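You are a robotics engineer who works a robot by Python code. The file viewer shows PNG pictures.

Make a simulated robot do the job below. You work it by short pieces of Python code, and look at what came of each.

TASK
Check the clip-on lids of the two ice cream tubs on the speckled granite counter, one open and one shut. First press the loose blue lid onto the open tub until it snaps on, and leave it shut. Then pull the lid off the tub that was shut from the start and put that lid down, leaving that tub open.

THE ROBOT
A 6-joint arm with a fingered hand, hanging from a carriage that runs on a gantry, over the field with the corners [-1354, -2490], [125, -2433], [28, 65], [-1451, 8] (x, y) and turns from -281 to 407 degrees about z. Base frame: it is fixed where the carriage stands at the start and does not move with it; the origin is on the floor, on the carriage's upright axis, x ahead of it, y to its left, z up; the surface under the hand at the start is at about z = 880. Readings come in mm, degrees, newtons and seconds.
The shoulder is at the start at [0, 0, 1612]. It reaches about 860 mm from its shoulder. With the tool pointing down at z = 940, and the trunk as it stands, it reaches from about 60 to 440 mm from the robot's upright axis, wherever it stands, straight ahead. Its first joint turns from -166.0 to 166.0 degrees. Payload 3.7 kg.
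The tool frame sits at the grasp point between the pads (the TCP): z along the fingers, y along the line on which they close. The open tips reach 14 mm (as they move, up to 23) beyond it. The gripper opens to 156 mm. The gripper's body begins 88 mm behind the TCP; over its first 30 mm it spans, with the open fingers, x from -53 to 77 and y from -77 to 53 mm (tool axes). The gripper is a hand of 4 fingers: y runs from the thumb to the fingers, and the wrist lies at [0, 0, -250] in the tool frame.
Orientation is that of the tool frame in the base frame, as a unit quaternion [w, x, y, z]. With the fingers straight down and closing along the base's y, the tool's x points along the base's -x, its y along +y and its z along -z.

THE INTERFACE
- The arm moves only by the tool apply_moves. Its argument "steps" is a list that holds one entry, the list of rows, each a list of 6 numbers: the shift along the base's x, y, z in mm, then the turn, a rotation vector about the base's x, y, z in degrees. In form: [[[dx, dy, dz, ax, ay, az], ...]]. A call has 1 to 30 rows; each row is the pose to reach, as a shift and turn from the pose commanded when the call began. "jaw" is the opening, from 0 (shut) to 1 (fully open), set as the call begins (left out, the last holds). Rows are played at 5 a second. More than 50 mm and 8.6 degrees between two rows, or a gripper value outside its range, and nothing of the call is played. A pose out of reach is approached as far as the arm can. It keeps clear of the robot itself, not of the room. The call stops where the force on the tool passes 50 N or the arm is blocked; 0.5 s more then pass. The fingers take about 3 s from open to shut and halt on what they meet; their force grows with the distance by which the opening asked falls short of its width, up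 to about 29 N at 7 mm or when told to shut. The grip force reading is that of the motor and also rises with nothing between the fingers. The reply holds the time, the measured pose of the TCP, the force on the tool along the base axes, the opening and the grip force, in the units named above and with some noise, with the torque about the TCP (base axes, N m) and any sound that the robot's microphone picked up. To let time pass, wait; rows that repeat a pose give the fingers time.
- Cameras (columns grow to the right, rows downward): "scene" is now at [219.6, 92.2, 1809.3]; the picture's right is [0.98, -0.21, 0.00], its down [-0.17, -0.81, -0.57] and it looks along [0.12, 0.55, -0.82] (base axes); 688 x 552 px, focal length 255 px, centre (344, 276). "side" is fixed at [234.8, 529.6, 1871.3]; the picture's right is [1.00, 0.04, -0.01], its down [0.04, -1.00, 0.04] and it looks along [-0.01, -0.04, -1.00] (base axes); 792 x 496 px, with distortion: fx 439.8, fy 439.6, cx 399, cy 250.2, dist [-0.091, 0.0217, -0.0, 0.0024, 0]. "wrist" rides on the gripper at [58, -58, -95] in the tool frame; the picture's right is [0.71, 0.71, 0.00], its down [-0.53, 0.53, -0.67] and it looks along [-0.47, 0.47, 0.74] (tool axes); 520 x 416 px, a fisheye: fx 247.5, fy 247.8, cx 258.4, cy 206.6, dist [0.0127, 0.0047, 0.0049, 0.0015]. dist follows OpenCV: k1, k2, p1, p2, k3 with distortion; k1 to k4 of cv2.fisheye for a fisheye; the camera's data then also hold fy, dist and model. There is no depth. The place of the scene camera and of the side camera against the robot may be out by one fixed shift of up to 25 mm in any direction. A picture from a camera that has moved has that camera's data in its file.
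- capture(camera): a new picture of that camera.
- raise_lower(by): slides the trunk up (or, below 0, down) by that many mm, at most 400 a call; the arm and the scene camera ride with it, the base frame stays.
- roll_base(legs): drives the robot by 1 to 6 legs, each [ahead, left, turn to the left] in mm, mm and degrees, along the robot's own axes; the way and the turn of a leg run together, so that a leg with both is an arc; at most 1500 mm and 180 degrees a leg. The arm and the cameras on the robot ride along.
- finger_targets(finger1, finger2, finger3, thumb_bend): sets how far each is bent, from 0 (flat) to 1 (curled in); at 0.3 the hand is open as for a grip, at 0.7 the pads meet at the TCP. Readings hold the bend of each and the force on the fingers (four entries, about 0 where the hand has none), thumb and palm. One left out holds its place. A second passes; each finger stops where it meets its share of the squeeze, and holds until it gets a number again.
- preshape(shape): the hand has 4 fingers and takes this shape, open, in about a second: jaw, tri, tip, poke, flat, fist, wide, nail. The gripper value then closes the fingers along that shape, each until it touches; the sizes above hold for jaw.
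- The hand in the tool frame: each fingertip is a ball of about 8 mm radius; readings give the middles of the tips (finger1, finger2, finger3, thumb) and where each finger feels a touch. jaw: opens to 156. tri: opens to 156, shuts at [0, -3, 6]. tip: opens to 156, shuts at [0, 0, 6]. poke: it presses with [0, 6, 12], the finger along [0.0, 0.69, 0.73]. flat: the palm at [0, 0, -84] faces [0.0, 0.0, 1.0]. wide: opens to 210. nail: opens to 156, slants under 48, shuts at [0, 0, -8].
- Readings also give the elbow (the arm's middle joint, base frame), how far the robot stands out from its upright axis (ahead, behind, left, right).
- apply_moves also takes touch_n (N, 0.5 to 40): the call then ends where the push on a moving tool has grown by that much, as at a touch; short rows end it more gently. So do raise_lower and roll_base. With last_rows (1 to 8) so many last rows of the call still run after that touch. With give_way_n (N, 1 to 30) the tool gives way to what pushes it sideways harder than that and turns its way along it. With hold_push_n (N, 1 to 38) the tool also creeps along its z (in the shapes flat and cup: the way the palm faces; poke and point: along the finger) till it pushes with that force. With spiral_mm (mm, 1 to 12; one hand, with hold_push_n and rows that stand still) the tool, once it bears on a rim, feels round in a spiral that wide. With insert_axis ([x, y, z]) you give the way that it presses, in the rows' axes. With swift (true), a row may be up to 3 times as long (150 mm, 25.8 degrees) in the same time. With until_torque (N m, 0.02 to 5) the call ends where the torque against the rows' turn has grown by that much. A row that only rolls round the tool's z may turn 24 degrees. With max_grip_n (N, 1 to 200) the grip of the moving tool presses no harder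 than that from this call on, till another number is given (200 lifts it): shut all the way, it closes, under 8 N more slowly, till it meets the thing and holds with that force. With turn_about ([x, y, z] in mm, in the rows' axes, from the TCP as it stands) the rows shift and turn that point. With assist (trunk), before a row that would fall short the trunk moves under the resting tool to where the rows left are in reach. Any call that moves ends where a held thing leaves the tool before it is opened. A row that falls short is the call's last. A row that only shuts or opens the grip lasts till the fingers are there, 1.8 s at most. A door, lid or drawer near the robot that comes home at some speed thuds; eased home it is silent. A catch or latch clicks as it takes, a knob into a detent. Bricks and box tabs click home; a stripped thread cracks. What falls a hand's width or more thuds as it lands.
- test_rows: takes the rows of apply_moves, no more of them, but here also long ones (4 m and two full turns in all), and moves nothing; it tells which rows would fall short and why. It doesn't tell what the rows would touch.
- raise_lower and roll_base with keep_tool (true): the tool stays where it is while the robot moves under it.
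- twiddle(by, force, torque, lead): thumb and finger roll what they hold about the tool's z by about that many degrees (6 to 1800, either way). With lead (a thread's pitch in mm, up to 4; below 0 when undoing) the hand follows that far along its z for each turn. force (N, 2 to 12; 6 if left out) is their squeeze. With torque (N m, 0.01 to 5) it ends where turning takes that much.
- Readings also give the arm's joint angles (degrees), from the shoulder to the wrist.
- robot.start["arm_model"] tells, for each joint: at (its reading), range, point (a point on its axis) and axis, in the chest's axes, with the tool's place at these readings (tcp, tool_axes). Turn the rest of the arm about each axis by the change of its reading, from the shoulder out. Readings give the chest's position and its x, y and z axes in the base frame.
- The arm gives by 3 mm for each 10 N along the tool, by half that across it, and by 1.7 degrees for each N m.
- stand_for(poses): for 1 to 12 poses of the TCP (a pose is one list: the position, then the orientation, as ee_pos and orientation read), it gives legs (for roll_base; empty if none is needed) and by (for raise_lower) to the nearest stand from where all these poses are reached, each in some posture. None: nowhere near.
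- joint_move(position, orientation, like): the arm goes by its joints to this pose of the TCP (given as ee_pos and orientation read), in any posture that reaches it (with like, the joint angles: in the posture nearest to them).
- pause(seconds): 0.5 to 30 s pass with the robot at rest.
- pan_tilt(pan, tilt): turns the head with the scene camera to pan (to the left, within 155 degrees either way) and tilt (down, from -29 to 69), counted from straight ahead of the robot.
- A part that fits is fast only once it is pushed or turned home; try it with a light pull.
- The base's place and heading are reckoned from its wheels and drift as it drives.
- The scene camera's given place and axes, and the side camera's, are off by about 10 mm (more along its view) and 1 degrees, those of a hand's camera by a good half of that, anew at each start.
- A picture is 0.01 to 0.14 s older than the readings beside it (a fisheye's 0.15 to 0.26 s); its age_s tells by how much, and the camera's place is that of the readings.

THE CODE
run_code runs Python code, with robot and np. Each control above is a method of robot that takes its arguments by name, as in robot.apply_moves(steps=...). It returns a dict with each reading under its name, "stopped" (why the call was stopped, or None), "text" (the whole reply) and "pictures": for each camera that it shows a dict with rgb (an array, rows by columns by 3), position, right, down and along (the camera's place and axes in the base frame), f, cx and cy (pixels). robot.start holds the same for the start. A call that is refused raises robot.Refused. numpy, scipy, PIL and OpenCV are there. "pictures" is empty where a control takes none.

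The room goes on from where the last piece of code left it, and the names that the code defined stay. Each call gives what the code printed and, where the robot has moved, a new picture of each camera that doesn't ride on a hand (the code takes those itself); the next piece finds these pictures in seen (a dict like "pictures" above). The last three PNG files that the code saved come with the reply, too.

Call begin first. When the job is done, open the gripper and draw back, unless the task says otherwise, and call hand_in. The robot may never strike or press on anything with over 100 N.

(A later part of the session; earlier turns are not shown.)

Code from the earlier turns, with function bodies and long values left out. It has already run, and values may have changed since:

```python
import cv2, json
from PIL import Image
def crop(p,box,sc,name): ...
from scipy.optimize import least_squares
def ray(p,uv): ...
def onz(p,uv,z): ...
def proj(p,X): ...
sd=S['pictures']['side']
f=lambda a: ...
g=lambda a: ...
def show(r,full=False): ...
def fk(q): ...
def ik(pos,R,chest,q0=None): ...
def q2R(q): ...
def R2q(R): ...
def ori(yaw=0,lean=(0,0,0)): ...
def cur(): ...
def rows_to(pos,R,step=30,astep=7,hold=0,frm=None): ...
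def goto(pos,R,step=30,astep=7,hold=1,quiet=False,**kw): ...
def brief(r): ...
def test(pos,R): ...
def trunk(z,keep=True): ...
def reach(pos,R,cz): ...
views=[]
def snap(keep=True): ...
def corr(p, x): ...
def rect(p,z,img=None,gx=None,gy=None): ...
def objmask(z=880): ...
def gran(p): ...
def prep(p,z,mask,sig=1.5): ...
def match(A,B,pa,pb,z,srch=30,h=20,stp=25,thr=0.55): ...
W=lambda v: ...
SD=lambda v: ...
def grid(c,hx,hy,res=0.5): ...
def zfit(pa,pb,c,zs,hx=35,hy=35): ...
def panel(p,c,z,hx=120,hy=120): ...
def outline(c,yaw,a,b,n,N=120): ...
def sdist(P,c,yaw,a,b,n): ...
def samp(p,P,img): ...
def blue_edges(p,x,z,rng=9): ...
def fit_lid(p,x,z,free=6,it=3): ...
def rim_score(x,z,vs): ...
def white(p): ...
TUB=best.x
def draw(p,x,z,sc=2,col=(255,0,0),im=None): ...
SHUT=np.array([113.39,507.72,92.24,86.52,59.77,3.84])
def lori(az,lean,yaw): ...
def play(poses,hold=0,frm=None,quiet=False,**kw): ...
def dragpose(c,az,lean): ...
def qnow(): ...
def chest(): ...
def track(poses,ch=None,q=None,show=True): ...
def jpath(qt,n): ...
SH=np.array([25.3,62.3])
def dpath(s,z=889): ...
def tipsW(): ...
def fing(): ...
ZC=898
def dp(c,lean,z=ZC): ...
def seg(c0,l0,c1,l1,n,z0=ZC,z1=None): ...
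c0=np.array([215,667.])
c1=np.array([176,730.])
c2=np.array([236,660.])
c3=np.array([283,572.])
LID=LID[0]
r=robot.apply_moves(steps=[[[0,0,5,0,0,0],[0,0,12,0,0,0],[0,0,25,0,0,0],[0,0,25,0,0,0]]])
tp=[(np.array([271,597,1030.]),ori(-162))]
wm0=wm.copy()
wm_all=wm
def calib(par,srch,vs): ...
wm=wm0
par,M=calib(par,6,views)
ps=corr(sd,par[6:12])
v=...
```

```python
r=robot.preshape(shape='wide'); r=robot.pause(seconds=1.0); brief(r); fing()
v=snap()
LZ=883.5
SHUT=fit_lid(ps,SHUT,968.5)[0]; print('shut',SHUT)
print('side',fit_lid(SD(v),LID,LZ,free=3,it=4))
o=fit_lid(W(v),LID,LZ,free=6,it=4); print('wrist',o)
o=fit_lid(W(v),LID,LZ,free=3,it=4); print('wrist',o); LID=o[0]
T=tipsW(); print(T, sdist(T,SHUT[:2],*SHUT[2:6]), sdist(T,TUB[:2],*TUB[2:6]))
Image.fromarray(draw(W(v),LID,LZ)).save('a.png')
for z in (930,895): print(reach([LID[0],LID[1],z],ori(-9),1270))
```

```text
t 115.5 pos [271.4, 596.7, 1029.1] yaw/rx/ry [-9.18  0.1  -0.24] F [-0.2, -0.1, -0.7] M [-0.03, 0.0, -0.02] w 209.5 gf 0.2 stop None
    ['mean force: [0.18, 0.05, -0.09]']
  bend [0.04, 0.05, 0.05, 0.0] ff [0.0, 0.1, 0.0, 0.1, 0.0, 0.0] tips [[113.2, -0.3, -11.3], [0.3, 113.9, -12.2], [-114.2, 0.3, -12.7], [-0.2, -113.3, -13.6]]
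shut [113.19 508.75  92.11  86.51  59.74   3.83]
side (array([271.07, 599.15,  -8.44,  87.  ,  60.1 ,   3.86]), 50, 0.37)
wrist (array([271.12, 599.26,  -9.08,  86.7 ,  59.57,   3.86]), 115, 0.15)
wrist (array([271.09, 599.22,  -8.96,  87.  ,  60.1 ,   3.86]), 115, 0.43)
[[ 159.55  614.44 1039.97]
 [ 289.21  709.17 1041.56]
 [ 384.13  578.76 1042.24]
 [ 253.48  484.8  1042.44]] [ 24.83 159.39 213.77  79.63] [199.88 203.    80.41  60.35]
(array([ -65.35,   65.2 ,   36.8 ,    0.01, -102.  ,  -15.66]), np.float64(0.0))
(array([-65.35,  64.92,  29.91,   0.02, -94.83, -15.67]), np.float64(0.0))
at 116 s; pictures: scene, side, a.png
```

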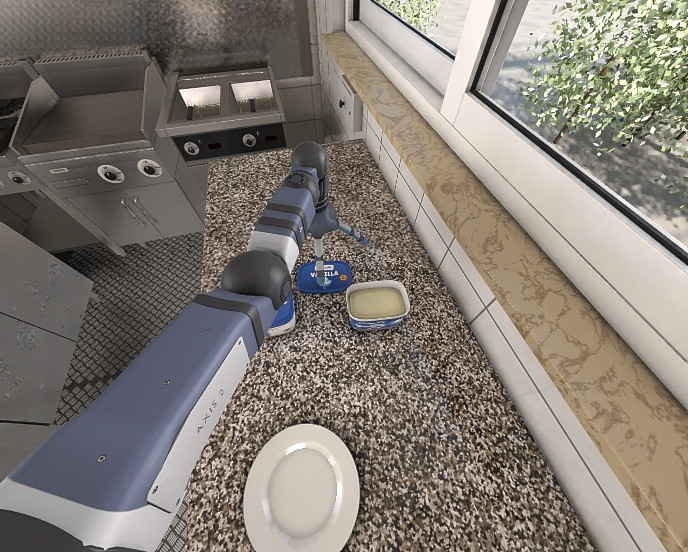

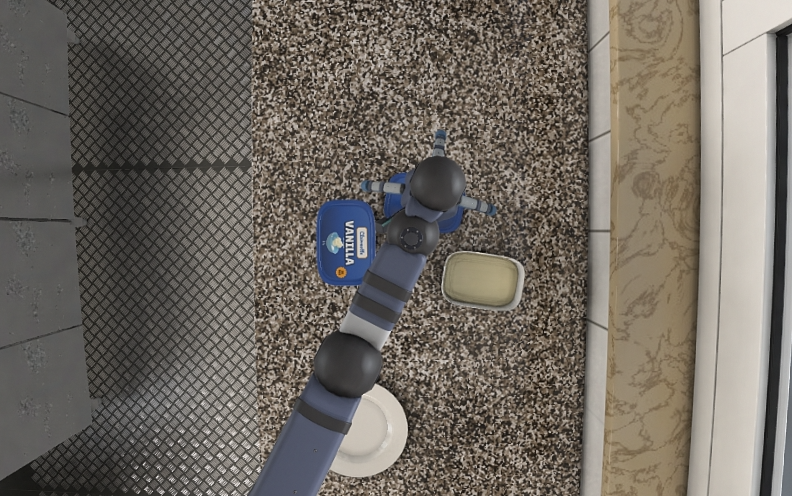

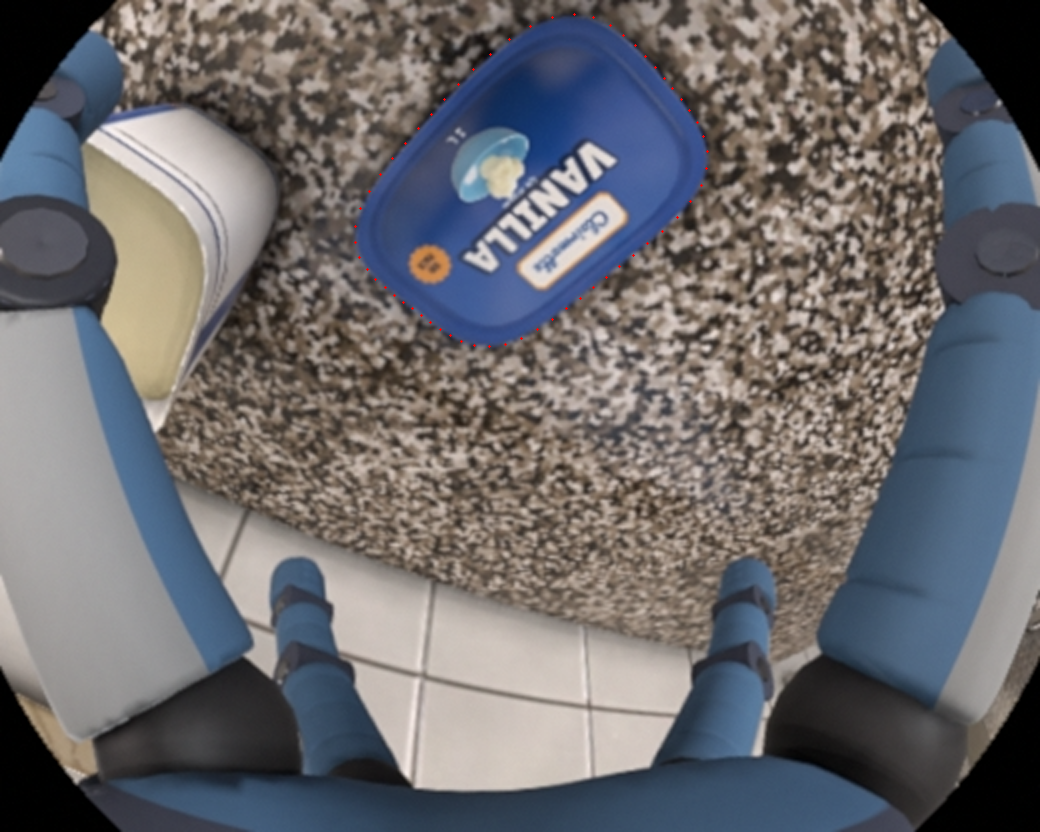

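```python
goto([LID[0],LID[1],1030],ori(-9),hold=2)
r=robot.raise_lower(by=-105.0,touch_n=5); brief(r); print(chest())
r=robot.finger_targets(finger1=0.14,finger3=0.14,finger2=0.33,thumb_bend=0.33); r=robot.pause(seconds=0.7); brief(r); fing()
r=goto([LID[0],LID[1],908],ori(-9),step=6,hold=2,touch_n=4)
v=snap(); crop(v['w'],(0,0,520,416),2,'a.png')
r=robot.apply_moves(steps=[[[0,0,-0.8*i,0,0,0] for i in range(1,26)]],touch_n=2.5); brief(r); fing(); print(tipsW(),qnow())
v=snap(); crop(v['w'],(0,0,520,416),2,'b.png')
```

```text
t 116.7 pos [270.8, 600.3, 1029.6] yaw/rx/ry [-9.18  0.1  -0.24] F [0.0, -0.8, 0.3] M [0.01, 0.0, 0.0] w 209.5 gf 0.0 stop None
    ['mean force: [-0.11, -0.3, 0.2]', "joints allow a turn about the tool's z of: [190.0, -160.0]"]
t 123.7 pos [269.9, 598.5, 924.0] yaw/rx/ry [-9.18  0.11 -0.12] F [0.0, -0.3, 0.0] M [0.0, 0.0, -0.02] w 209.5 gf 0.2 stop None
[  24.9   61.1 1272.7]
t 125.7 pos [269.9, 598.5, 923.9] yaw/rx/ry [-9.18  0.11 -0.12] F [0.0, 0.0, 0.9] M [0.02, -0.01, -0.01] w 118.0 gf 0.1 stop None
    ['mean force: [-0.01, 0.09, 0.02]']
  bend [0.13, 0.33, 0.14, 0.33] ff [0.0, 0.0, 0.1, 0.0, 0.0, 0.1] tips [[106.3, -0.1, -4.8], [-0.4, 79.6, 5.3], [-104.6, -0.3, -5.1], [0.0, -79.8, 5.4]]
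t 126.9 pos [271.7, 600.0, 910.0] yaw/rx/ry [-8.72 -0.58 -0.07] F [0.8, 0.9, -0.8] M [0.04, 0.02, 0.04] w 118.0 gf 0.0 stop None
    ['mean force: [0.42, -0.26, 0.2]', "joints allow a turn about the tool's z of: [210.0, -180.0]"]
t 132.2 pos [272.1, 600.8, 894.7] yaw/rx/ry [-8.72 -0.34  0.03] F [0.7, -0.7, 0.5] M [0.05, -0.03, 0.0] w 118.0 gf 0.9 stop stopped in row 22: the force on the tool changed by as much as was asked; the commanded pose now lies on the row's line, as far along as the tool got
    ['touch: [-, [-0.1, 80.7, 12.4], -, -]', "joints allow a turn about the tool's z of: [200.0, -170.0]", "stopped in row 22: the force on the tool changed by as much as was asked; the commanded pose now lies on the row's line, as far along as the tool got"]
  bend [0.13, 0.33, 0.14, 0.33] ff [0.0, 0.5, 0.0, 0.0, 0.0, 0.0] tips [[106.3, -0.1, -4.8], [-0.3, 81.0, 6.0], [-104.6, -0.3, -5.1], [0.0, -79.8, 5.4]]
[[167.02 616.84 899.45]
 [284.67 680.78 888.22]
 [375.45 584.68 899.85]
 [260.   521.89 889.78]] [-64.9  68.1  22.6  -5.8 -91.  -10.6]
at 133 s; pictures: scene, side, a.png, b.png
```

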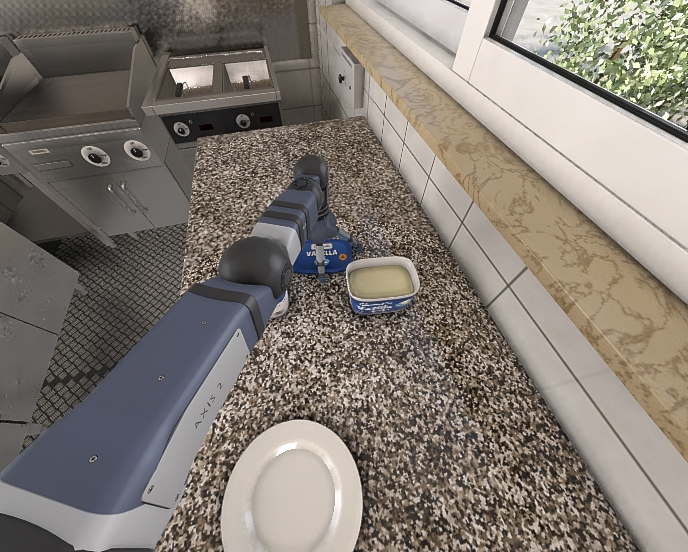

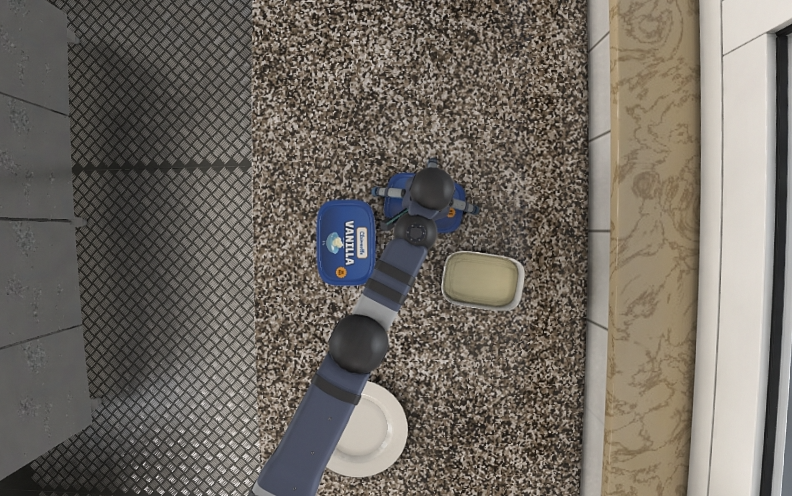

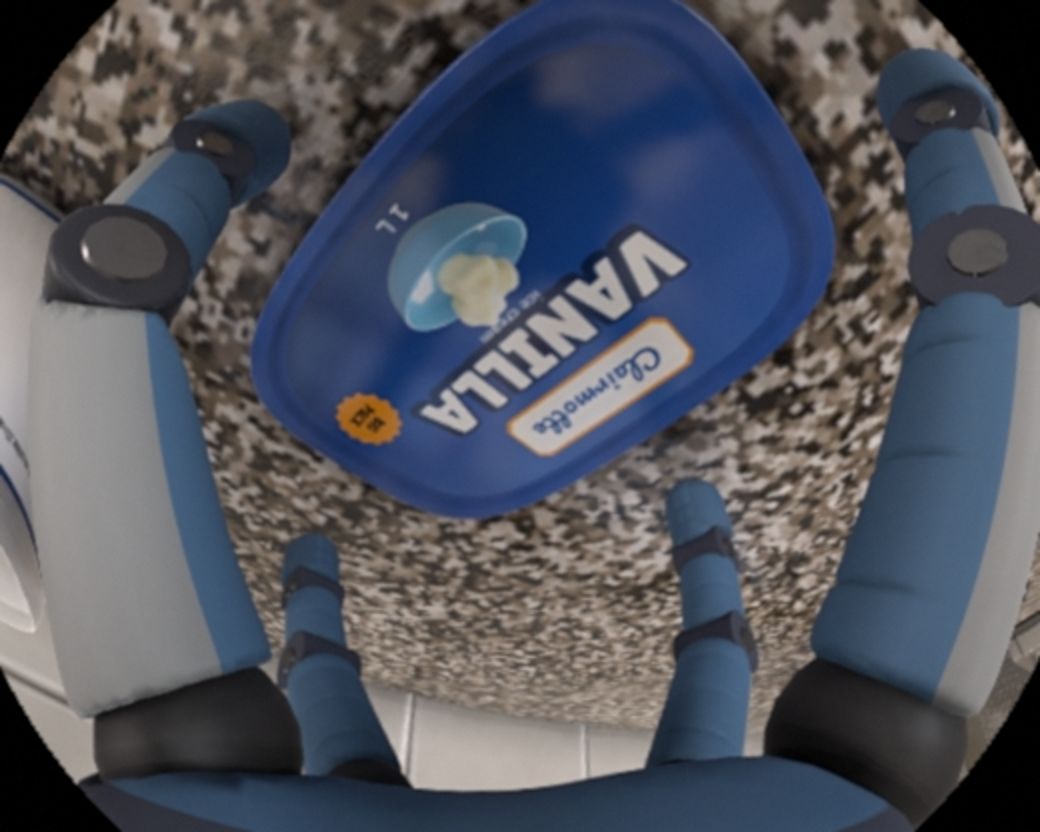

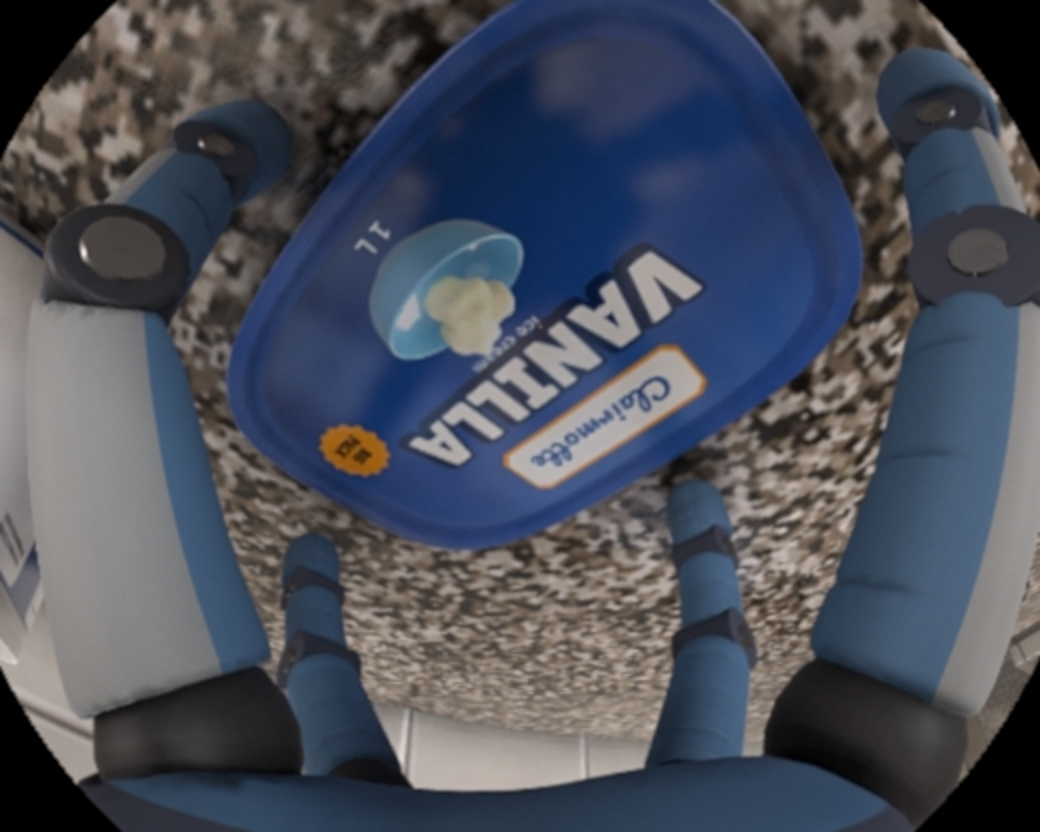

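```python
def shiftz(par,dz):
    q=par.copy()
    Rw=np.array([[0.71,0.71,0],[-0.53,0.53,-0.67],[-0.47,0.47,0.74]])
    q[:3]+=Rw@np.array([0,0,-dz]); q[6:9]+=np.array([sd['right'],sd['down'],sd['along']])@np.array([0,0,dz]); q[12]+=dz; return q
par2=par.copy(); par=shiftz(par2,880.2-par2[12]); ps=corr(sd,par[6:12]); print(par)
print(fit_lid(W(views[-1]),LID,888,free=6),fit_lid(W(views[-1]),LID,886,free=6))
r=robot.apply_moves(steps=[[[-0.7,-1,0.5,0.3,0,0]]*3]); brief(r)
r=robot.apply_moves(steps=[[[0,0,0,0,0,0]]*10],jaw=0.4,max_grip_n=8); brief(r); fing()
r=robot.pause(seconds=1); brief(r); fing()
v=snap(); crop(v['w'],(0,0,520,416),2,'a.png')
```

```text
[ -0.96   5.59   7.59  -0.14  -0.25  -0.11   5.36  -8.44  20.17  -0.15  -0.7    0.33 880.2 ]
(array([270.12, 599.29,  -9.01,  86.73,  59.6 ,   3.95]), 107, 0.12) (array([271.28, 600.12,  -9.01,  88.47,  60.8 ,   3.95]), 107, 0.13)
t 133.8 pos [271.0, 602.6, 893.9] yaw/rx/ry [-8.72 -0.01 -0.11] F [-1.6, -0.5, 2.2] M [0.12, -0.04, -0.01] w 118.0 gf 1.2 stop None
    ['mean force: [-0.08, -0.48, 1.2]', 'touch: [-, [-0.1, 83.4, 14.3], -, -]', "joints allow a turn about the tool's z of: [200.0, -170.0]"]
t 136.2 pos [269.3, 600.3, 895.9] yaw/rx/ry [-8.72 -0.12 -0.11] F [-0.1, 1.7, 3.9] M [-0.03, -0.07, 0.01] w 144.1 gf 7.9 stop None
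    ['mean force: [0.0, 0.68, 3.22]', 'touch: [[87.0, -1.0, 5.9], [-1.1, 58.2, 6.3], [-87.9, -1.1, 6.5], [-0.2, -61.9, 6.9]]', "joints allow a turn about the tool's z of: [200.0, -170.0]"]
  bend [0.26, 0.42, 0.25, 0.36] ff [5.5, 7.4, 6.0, 0.0, 5.1, 0.0] tips [[92.0, -1.6, 1.9], [0.2, 64.0, 6.0], [-92.2, -0.8, 2.1], [0.0, -68.1, 6.4]]
t 137.2 pos [269.4, 600.2, 896.0] yaw/rx/ry [-8.83 -0.13 -0.22] F [0.9, 0.8, 4.5] M [-0.03, -0.05, 0.0] w 144.1 gf 8.0 stop None
    ['mean force: [0.35, 1.0, 3.72]', 'touch: [[86.7, -0.7, 6.5], [0.0, 58.6, 6.1], [-88.1, 0.4, 6.3], [0.2, -62.0, 6.8]]']
  bend [0.26, 0.41, 0.25, 0.36] ff [5.7, 7.5, 6.2, 0.0, 5.0, 0.1] tips [[92.0, -1.6, 1.9], [0.2, 64.0, 6.0], [-91.8, -0.1, 2.2], [0.0, -68.1, 6.4]]
at 138 s; pictures: scene, side, a.png
```

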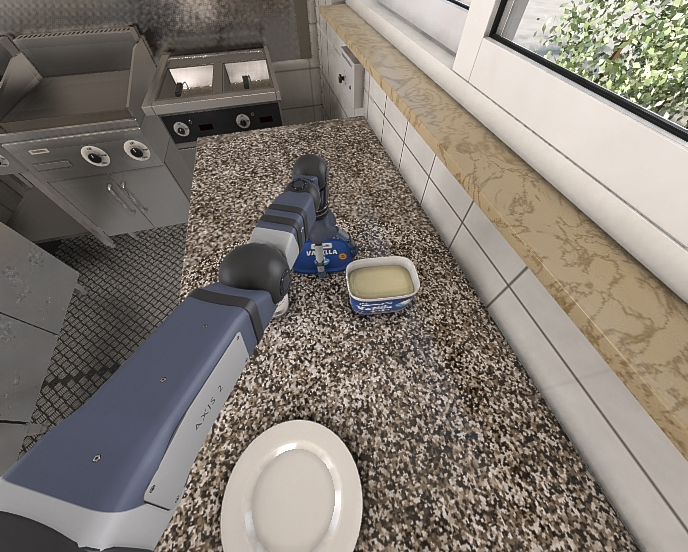

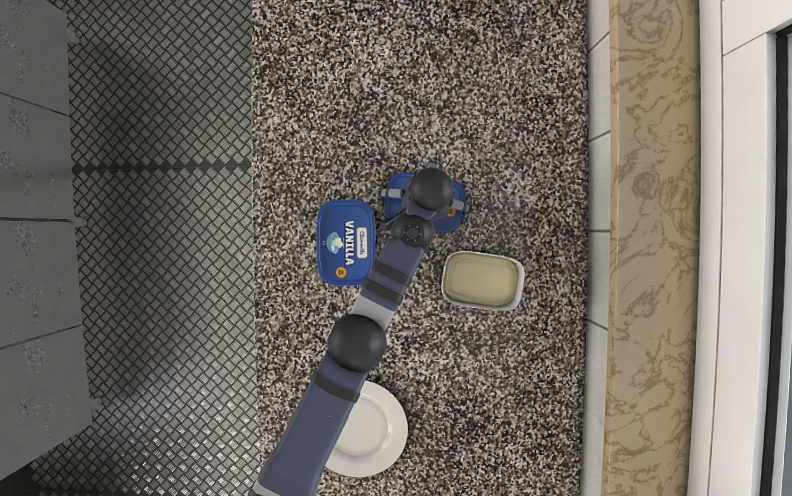

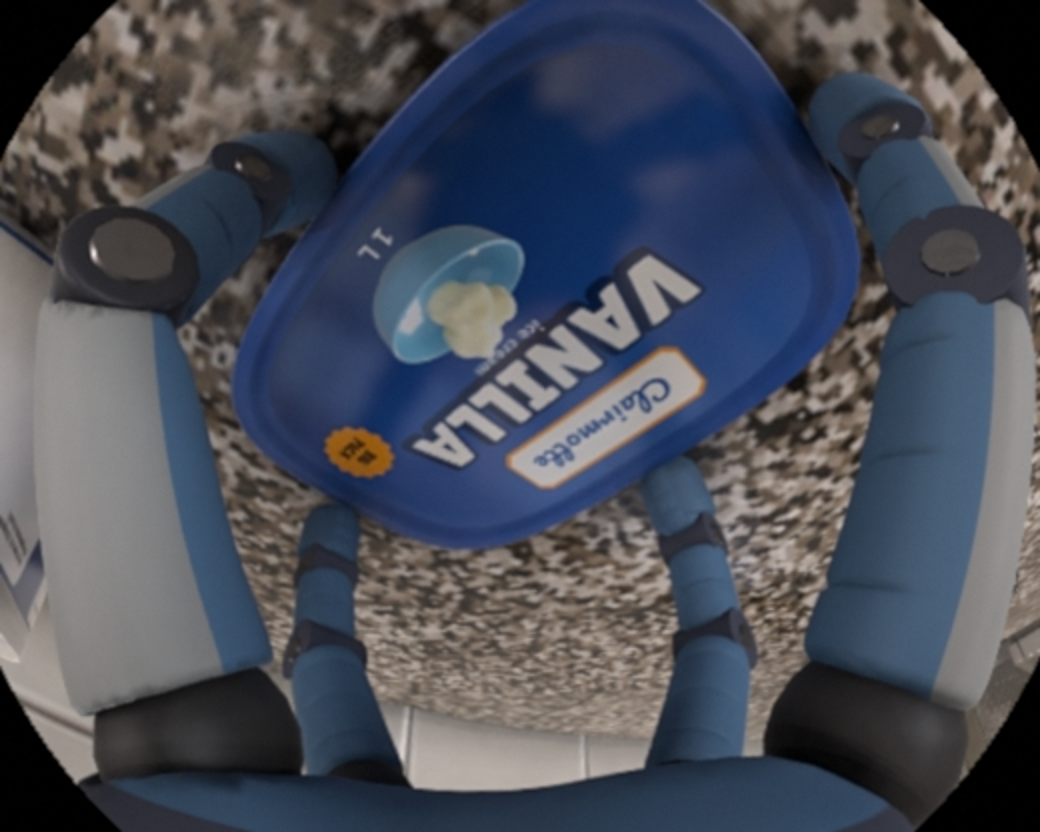

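```python
r=robot.finger_targets(finger1=0.17,finger3=0.17); brief(r); fing()
r=robot.finger_targets(finger2=0.35,thumb_bend=0.35); brief(r); fing()
r=robot.apply_moves(steps=[[[0,0,-0.4*i,0,0,0] for i in range(1,10)]],touch_n=1.5); brief(r); fing(); print(tipsW())
r=robot.finger_targets(finger2=0.5,thumb_bend=0.5); r=robot.pause(seconds=1); brief(r); fing(); print(tipsW())
v=snap(); crop(v['w'],(0,0,520,416),2,'a.png')
```

```text
t 138.7 pos [269.5, 600.7, 895.7] yaw/rx/ry [-8.72  0.    0.  ] F [-0.3, 0.7, 3.9] M [0.07, -0.02, 0.01] w 107.1 gf 7.2 stop None
    ['mean force: [-0.17, 0.24, 3.89]', 'touch: [-, [0.4, 60.6, 9.4], -, [-1.0, -63.1, 6.5]]']
  bend [0.18, 0.42, 0.18, 0.4] ff [0.1, 8.6, 0.0, 0.0, 5.8, 0.0] tips [[100.9, -1.3, -3.0], [0.1, 63.6, 6.2], [-100.7, -0.1, -2.9], [0.0, -68.1, 6.4]]
t 140.0 pos [270.6, 600.5, 893.9] yaw/rx/ry [-8.6   0.22 -0.13] F [0.0, -0.6, 3.5] M [0.25, -0.03, -0.03] w 110.9 gf 1.4 stop None
    ['mean force: [-0.16, -0.38, 3.45]', 'touch: [-, [-0.9, 71.3, 13.9], -, -]']
  bend [0.17, 0.39, 0.18, 0.37] ff [0.0, 3.5, 0.0, 0.0, 0.1, 0.1] tips [[100.9, -1.3, -3.0], [-1.0, 68.1, 5.6], [-100.7, -0.1, -2.9], [-0.4, -74.9, 6.2]]
t 141.7 pos [271.6, 600.0, 893.4] yaw/rx/ry [-8.6   0.46 -0.03] F [-0.7, -0.3, 2.3] M [0.18, -0.01, 0.0] w 113.4 gf 1.3 stop stopped in row 6: the force on the tool changed by as much as was asked; the commanded pose now lies on the row's line, as far along as the tool got
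    ['touch: [-, [-0.3, 75.1, 15.0], -, -]', "joints allow a turn about the tool's z of: [210.0, -170.0]", "stopped in row 6: the force on the tool changed by as much as was asked; the commanded pose now lies on the row's line, as far along as the tool got"]
  bend [0.17, 0.38, 0.17, 0.35] ff [0.0, 2.4, 0.1, 0.0, 0.1, 0.1] tips [[100.9, -1.3, -3.0], [0.0, 70.8, 6.8], [-102.1, 0.4, -2.2], [0.2, -79.6, 5.4]]
[[171.64 613.79 896.45]
 [282.2  670.06 887.17]
 [372.61 585.1  895.54]
 [259.5  521.37 887.37]]
t 144.0 pos [271.2, 597.6, 895.6] yaw/rx/ry [-8.6  -0.57  0.04] F [-0.7, -2.6, 6.9] M [-0.35, 0.05, 0.01] w 105.7 gf 5.9 stop None
    ['mean force: [-0.25, -1.7, 6.76]', 'touch: [-, [0.2, 64.9, 11.0], -, [-0.6, -67.3, 13.4]]']
  bend [0.17, 0.39, 0.17, 0.37] ff [0.0, 3.3, 0.0, 0.0, 7.5, 0.0] tips [[100.9, -1.3, -3.0], [0.3, 68.1, 7.0], [-102.1, 0.4, -2.2], [-0.8, -64.9, 10.0]]
[[171.24 611.44 898.54]
 [281.09 664.91 887.92]
 [372.21 582.74 897.87]
 [262.27 533.21 886.25]]
at 144 s; pictures: scene, side, a.png
```

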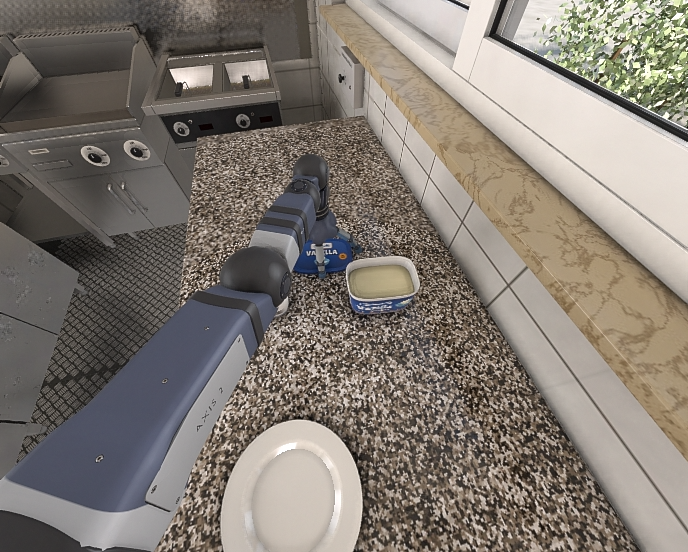

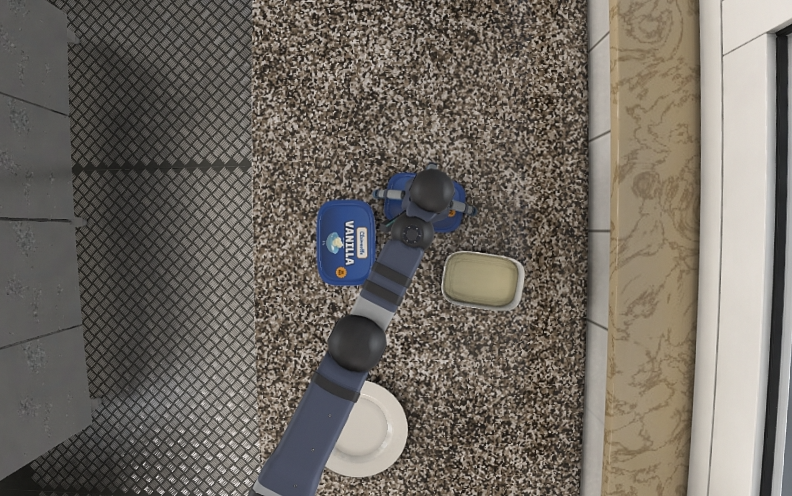

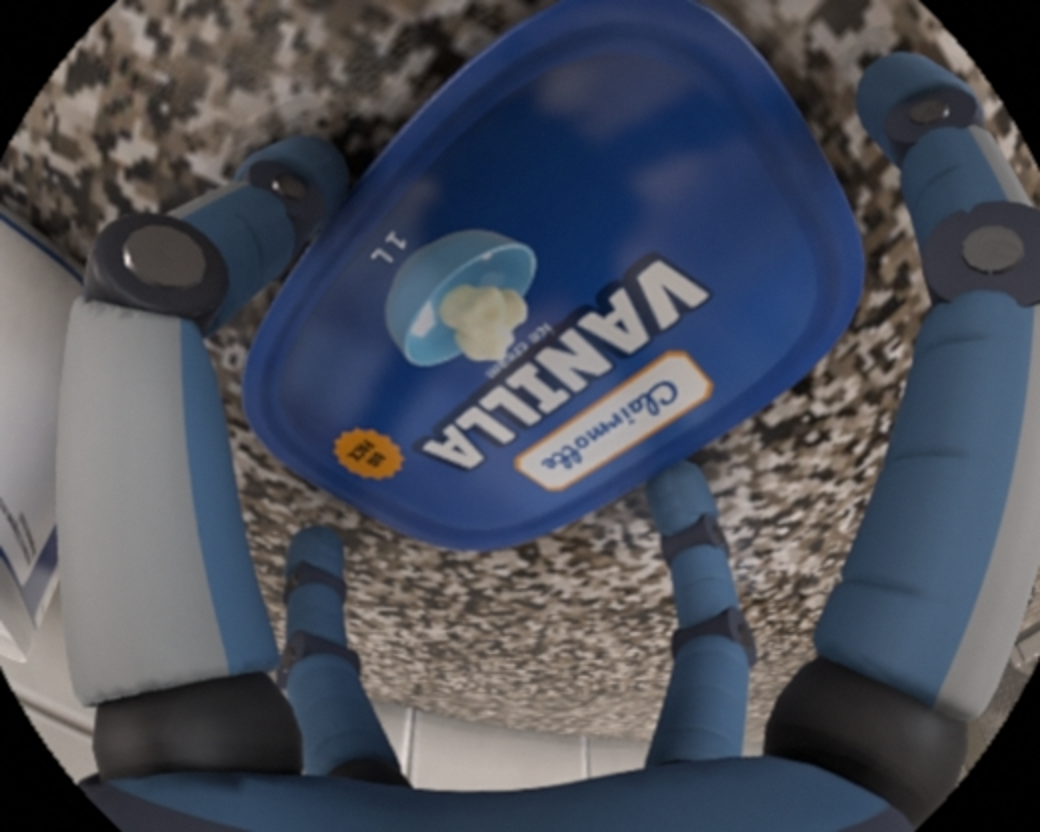

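```python
r=robot.apply_moves(steps=[[[0,0,0.5*i,0,0,0] for i in range(1,7)]+[[0,0,3,0,0,0]]*4]); brief(r); fing()
r=robot.apply_moves(steps=[[[0,0,1*i,0,0,0] for i in range(1,9)]+[[0,0,8,0,0,0]]*3]); brief(r); fing()
v=snap(False); crop(v['w'],(0,0,520,416),2,'a.png')
```

```text
t 146.5 pos [270.9, 596.2, 896.1] yaw/rx/ry [-8.6  -0.46  0.03] F [-0.6, -0.4, 2.3] M [-0.22, 0.03, 0.02] w 104.9 gf 5.5 stop None
    ['mean force: [0.04, -0.9, 2.58]', 'touch: [-, [-0.4, 61.7, 6.1], -, [0.1, -61.8, 13.5]]', "joints allow a turn about the tool's z of: [210.0, -180.0]"]
  bend [0.17, 0.39, 0.17, 0.42] ff [0.0, 3.4, 0.1, 0.0, 6.3, 0.0] tips [[100.9, -1.3, -3.0], [0.3, 68.1, 7.0], [-102.1, 0.4, -2.2], [-0.5, -63.7, 10.1]]
t 148.8 pos [272.1, 599.5, 905.3] yaw/rx/ry [-8.6   0.11 -0.12] F [0.3, 0.9, 0.1] M [0.03, 0.0, -0.03] w 101.3 gf 2.4 stop None
    ['mean force: [-0.08, 0.07, 0.14]', 'touch: [-, [3.2, 68.7, 16.1], -, [-0.4, -49.0, 10.5]]', "joints allow a turn about the tool's z of: [190.0, -180.0]"]
  bend [0.17, 0.4, 0.17, 0.53] ff [0.1, 2.1, 0.0, 0.1, 2.1, 0.0] tips [[100.9, -1.3, -3.0], [-0.4, 66.8, 8.3], [-102.1, 0.4, -2.2], [-0.4, -56.7, 11.0]]
at 149 s; pictures: scene, side, a.png
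```

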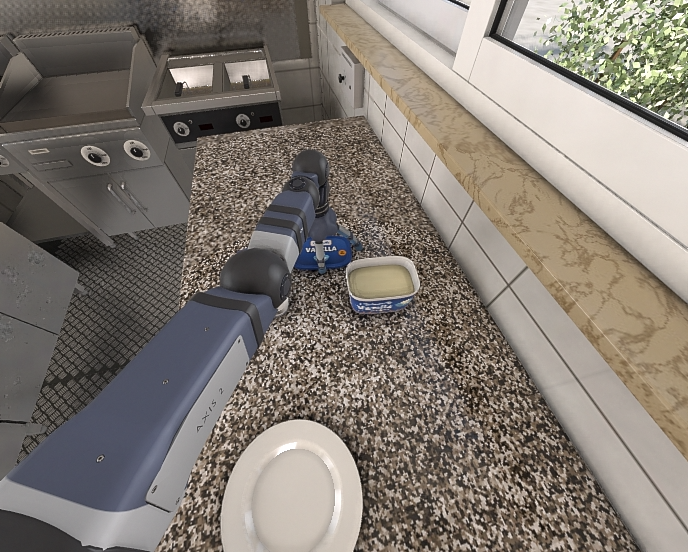

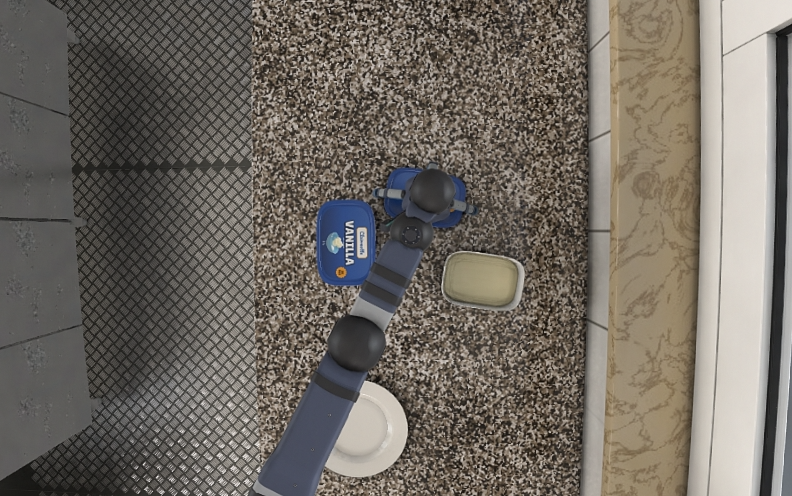

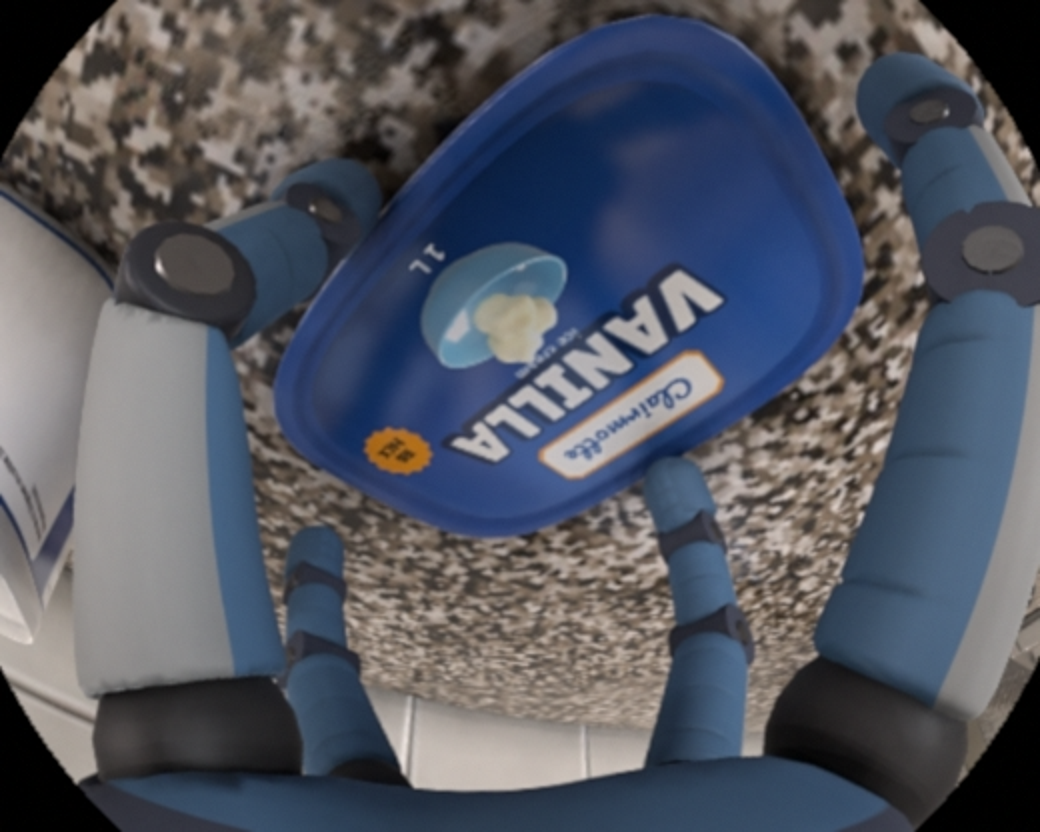

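```python
r=robot.finger_targets(thumb_bend=0.3); brief(r); fing()
r=robot.apply_moves(steps=[[[0,0,3,0,0,0],[0,0,6,0,0,0],[0,0,6,0,0,0]]]); brief(r); fing()
r=robot.preshape(shape='tip'); r=robot.pause(seconds=0.8); brief(r); fing()
v=snap(); o=fit_lid(W(v),LID+[1,10,0,0,0,0],888,free=6,it=5); print(o); LID=o[0]
Image.fromarray(draw(W(v),LID,888)).save('a.png')
print(fit_lid(SD(v),LID,888,free=3,it=5))
```

```text
t 150.6 pos [272.1, 599.6, 905.4] yaw/rx/ry [-8.6   0.11 -0.12] F [0.1, 1.1, 0.2] M [0.02, 0.02, -0.01] w 113.0 gf 0.1 stop None
    ['mean force: [-0.06, 0.04, -0.02]']
  bend [0.17, 0.4, 0.17, 0.34] ff [0.0, 0.1, 0.0, 0.1, 0.0, 0.1] tips [[102.1, -0.2, -2.2], [0.3, 65.5, 7.8], [-102.1, -0.1, -2.3], [-0.1, -75.2, 7.9]]
t 151.7 pos [271.0, 597.1, 910.8] yaw/rx/ry [-8.6   0.11 -0.12] F [0.1, 0.4, 0.2] M [0.02, 0.0, 0.0] w 116.4 gf 0.1 stop None
    ["joints allow a turn about the tool's z of: [190.0, -160.0]"]
  bend [0.17, 0.4, 0.17, 0.32] ff [0.0, 0.0, 0.0, 0.0, 0.0, 0.0] tips [[102.1, -0.2, -2.2], [0.3, 66.9, 7.9], [-102.1, -0.1, -2.3], [0.8, -81.4, 6.6]]
t 153.4 pos [271.0, 597.1, 910.9] yaw/rx/ry [-8.6   0.11 -0.12] F [0.9, 0.2, -0.1] M [0.0, -0.01, 0.03] w 154.9 gf 0.1 stop None
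    ['mean force: [0.0, 0.02, 0.11]']
  bend [0.01, 0.3, 0.04, 0.3] ff [0.1, 0.0, 0.0, 0.0, 0.0, 0.2] tips [[115.2, -0.1, -12.7], [-0.4, 86.0, 6.9], [-113.3, 0.0, -11.3], [0.0, -86.2, 5.8]]
(array([271.82, 609.9 ,  -8.44,  87.04,  59.78,   3.91]), 114, 0.12)
(array([271.19, 609.51,  -8.57,  87.04,  59.78,   3.91]), 72, 0.36)
at 154 s; pictures: scene, side, a.png
```

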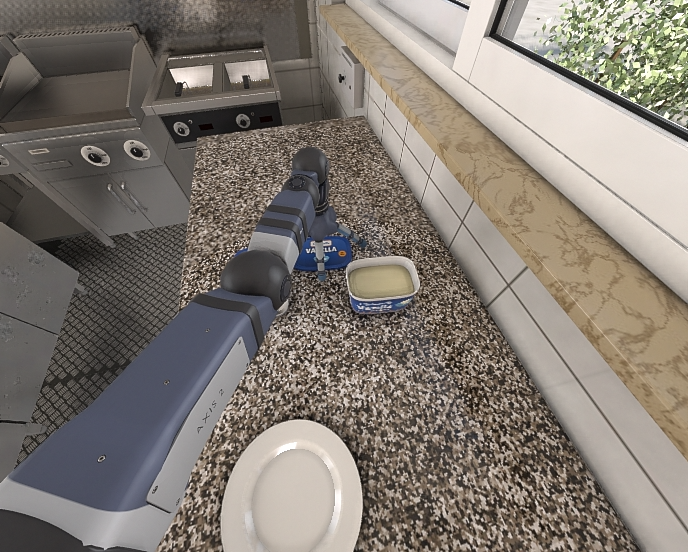

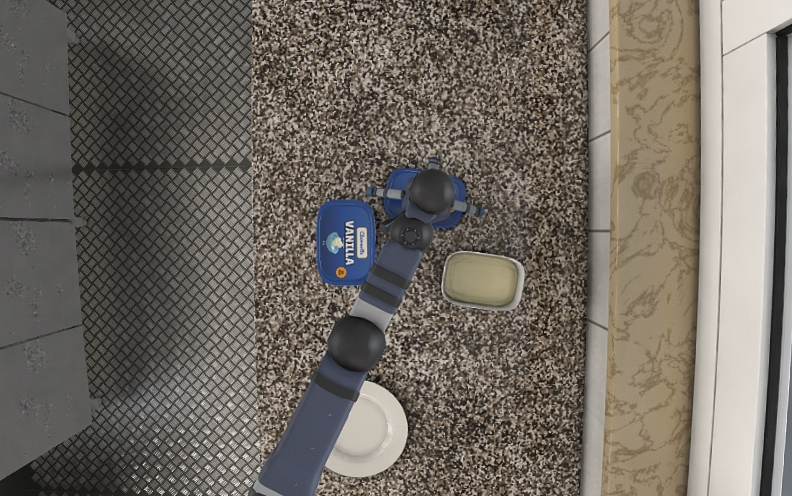

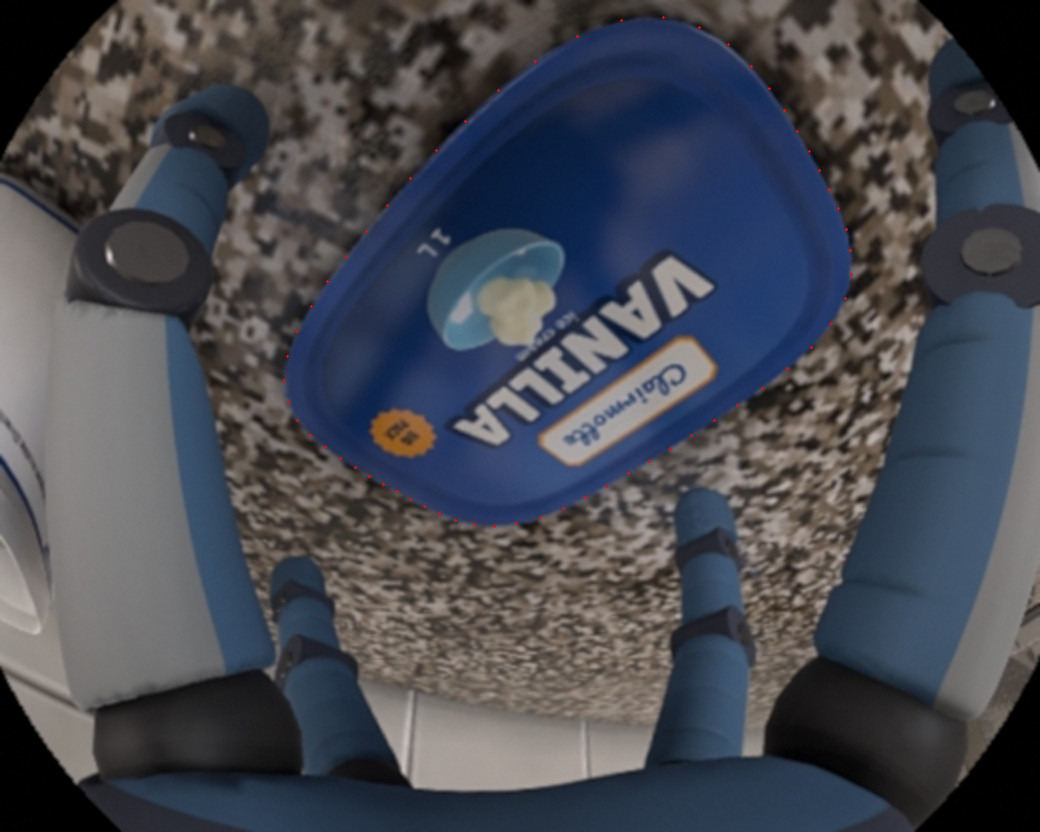

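```python
Y=-8.4
goto([272,599,903],ori(Y),step=3,hold=2,touch_n=3); fing()
goto([272,599,896.5],ori(Y),step=1.5,hold=2,touch_n=3); fing()
r=robot.apply_moves(steps=[[[0.05*i,-2*i,0,0,0,0] for i in range(1,15)]+[[0.7,-28,0,0,0,0]]],touch_n=5); brief(r); fing()
v=snap(False); o=fit_lid(W(v),LID+[0,-20,0,0,0,0],888,free=3,it=6); print(o); LID=o[0]
Image.fromarray(draw(W(v),LID,888)).save('a.png'); print(qnow())
```

```text
t 155.0 pos [272.7, 598.9, 902.5] yaw/rx/ry [-8.6   0.11 -0.12] F [0.4, 0.9, -0.4] M [-0.01, 0.02, 0.02] w 154.9 gf 0.1 stop None
    ['mean force: [0.25, 0.26, -0.11]', "joints allow a turn about the tool's z of: [210.0, -170.0]"]
  bend [0.01, 0.3, 0.04, 0.3] ff [0.1, 0.1, 0.1, 0.0, 0.0, 0.0] tips [[115.2, -0.1, -12.7], [-0.4, 86.0, 6.9], [-113.3, 0.0, -11.3], [0.0, -86.2, 5.8]]
t 156.6 pos [272.6, 598.7, 897.0] yaw/rx/ry [-8.72 -0.34  0.03] F [-0.2, -0.4, 0.3] M [0.02, 0.01, 0.0] w 154.9 gf 0.1 stop None
    ['mean force: [-0.07, -0.23, -0.24]', "joints allow a turn about the tool's z of: [200.0, -170.0]"]
  bend [0.01, 0.3, 0.04, 0.3] ff [0.0, 0.1, 0.0, 0.1, 0.0, 0.0] tips [[115.2, -0.1, -12.7], [-0.4, 86.0, 6.9], [-113.3, 0.0, -11.3], [0.0, -86.2, 5.8]]
t 159.9 pos [272.9, 573.2, 896.6] yaw/rx/ry [-8.6  -0.34  0.03] F [-0.2, 0.1, 0.3] M [0.01, -0.01, 0.02] w 154.9 gf 0.1 stop None
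    ["joints allow a turn about the tool's z of: [190.0, -150.0]"]
  bend [0.01, 0.3, 0.04, 0.3] ff [0.0, 0.1, 0.0, 0.0, 0.1, 0.0] tips [[115.2, -0.1, -12.7], [-0.4, 86.0, 6.9], [-113.3, 0.0, -11.3], [0.0, -86.2, 5.8]]
(array([268.68, 594.93, -10.08,  87.04,  59.78,   3.91]), 115, 0.75)
[ -64.4   56.9   48.1   -0.6 -105.3  -16.6]
at 160 s; pictures: scene, side, a.png
```

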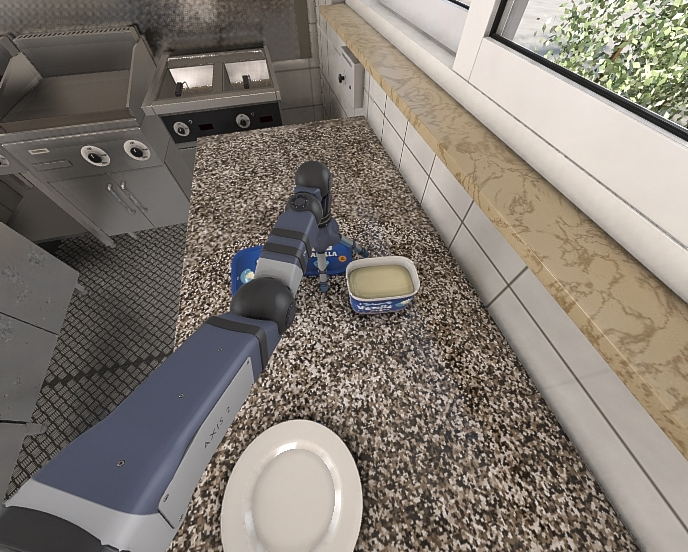

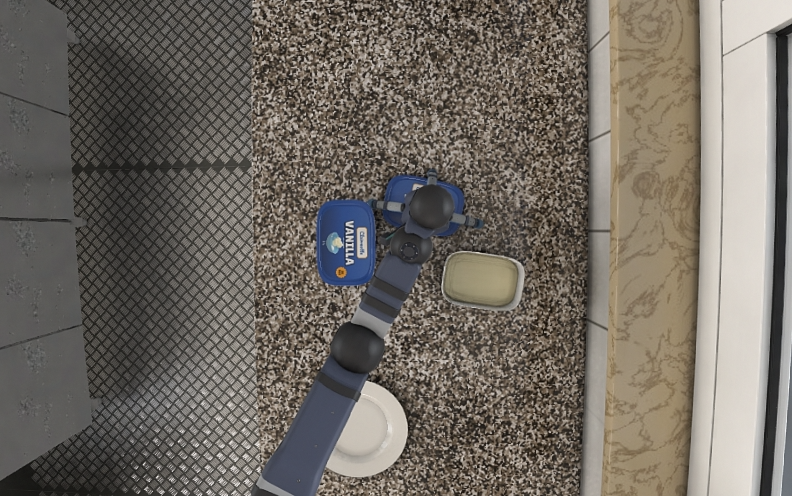

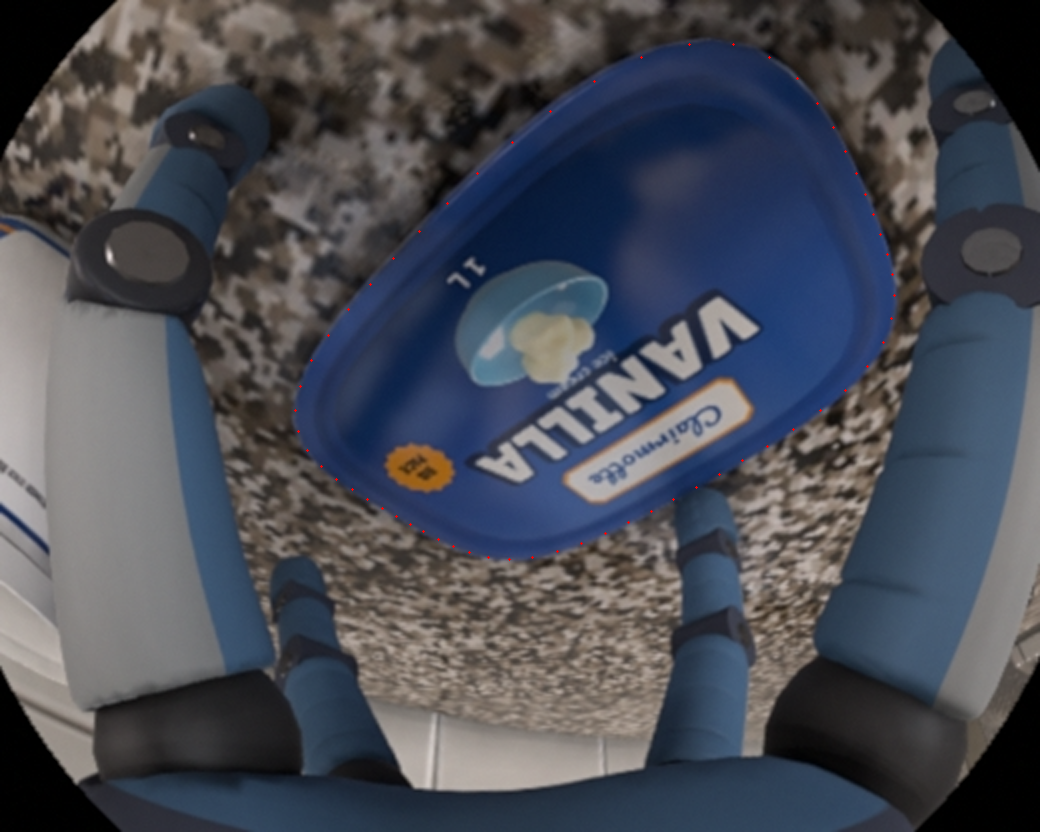

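```python
Y=-10
goto([269.5,594.5,898],ori(Y),step=4,hold=2,touch_n=4,jaw=0.86)
v=snap(False); o=fit_lid(W(v),LID,888,free=6,it=6); print(o); LID=o[0]
goto([LID[0],LID[1],897],ori(LID[2]),step=4,hold=2); fing()
r=robot.apply_moves(steps=[[[0,0,0,0,0,0]]*8],hold_push_n=3); brief(r); fing(); print(tipsW())
r=robot.apply_moves(steps=[[[0,0,0,0,0,0]]*14],hold_push_n=3,jaw=0.0,max_grip_n=5); brief(r); fing(); print(tipsW())
v=snap(False); crop(v['w'],(0,0,520,416),2,'a.png')
```

```text
t 162.2 pos [270.2, 594.0, 899.0] yaw/rx/ry [-9.64  0.04  0.46] F [0.2, 0.0, -0.2] M [0.01, 0.01, 0.0] w 132.9 gf 0.0 stop None
    ['mean force: [-0.15, -0.17, -0.13]', "joints allow a turn about the tool's z of: [190.0, -160.0]"]
(array([267.75, 590.84, -10.01,  86.97,  59.79,   3.92]), 102, 0.15)
t 163.5 pos [266.3, 590.3, 896.4] yaw/rx/ry [-10.21   0.     0.  ] F [-0.5, -0.4, -0.1] M [-0.04, 0.01, 0.02] w 132.6 gf 0.1 stop None
    ['mean force: [0.14, -0.06, -0.03]', "joints allow a turn about the tool's z of: [180.0, -160.0]"]
  bend [0.04, 0.35, 0.03, 0.36] ff [0.0, 0.0, 0.0, 0.0, 0.0, 0.2] tips [[113.0, -0.4, -9.4], [0.1, 74.7, 5.9], [-113.9, -0.4, -10.3], [0.2, -74.5, 6.2]]
t 165.6 pos [266.3, 593.0, 894.0] yaw/rx/ry [-9.98  0.11 -0.01] F [-1.4, -0.7, 4.7] M [0.07, 0.0, 0.05] w 136.1 gf 0.1 stop None
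    ['mean force: [-0.07, -0.47, 2.89]', 'touch: [-, [-0.1, 80.1, 14.7], -, [0.2, -78.5, 13.4]]', "joints allow a turn about the tool's z of: [190.0, -160.0]"]
  bend [0.04, 0.36, 0.03, 0.35] ff [0.0, 3.2, 0.1, 0.0, 1.3, 0.0] tips [[113.0, -0.4, -9.4], [0.0, 74.9, 6.7], [-113.9, -0.4, -10.3], [0.6, -74.6, 6.5]]
[[154.94 612.18 903.42]
 [279.29 666.78 887.45]
 [378.4  572.84 904.28]
 [252.78 519.65 887.35]]
t 168.6 pos [266.6, 593.2, 893.9] yaw/rx/ry [-10.1    0.23  -0.02] F [0.2, 0.1, 3.6] M [0.17, -0.03, 0.01] w 113.3 gf 5.1 stop None
    ['mean force: [0.06, 0.28, 2.86]', 'touch: [-, [-0.3, 61.9, 9.5], -, [0.4, -61.0, 6.7]]', "joints allow a turn about the tool's z of: [190.0, -160.0]"]
  bend [0.22, 0.41, 0.21, 0.4] ff [0.0, 7.5, 0.1, 0.0, 5.1, 0.0] tips [[95.5, -0.1, 3.1], [0.4, 65.1, 6.0], [-95.7, -0.2, 1.6], [0.0, -67.6, 6.2]]
[[172.56 609.86 890.83]
 [277.62 657.39 888.16]
 [360.78 576.23 892.27]
 [254.75 526.67 887.43]]
at 169 s; pictures: scene, side, a.png
```

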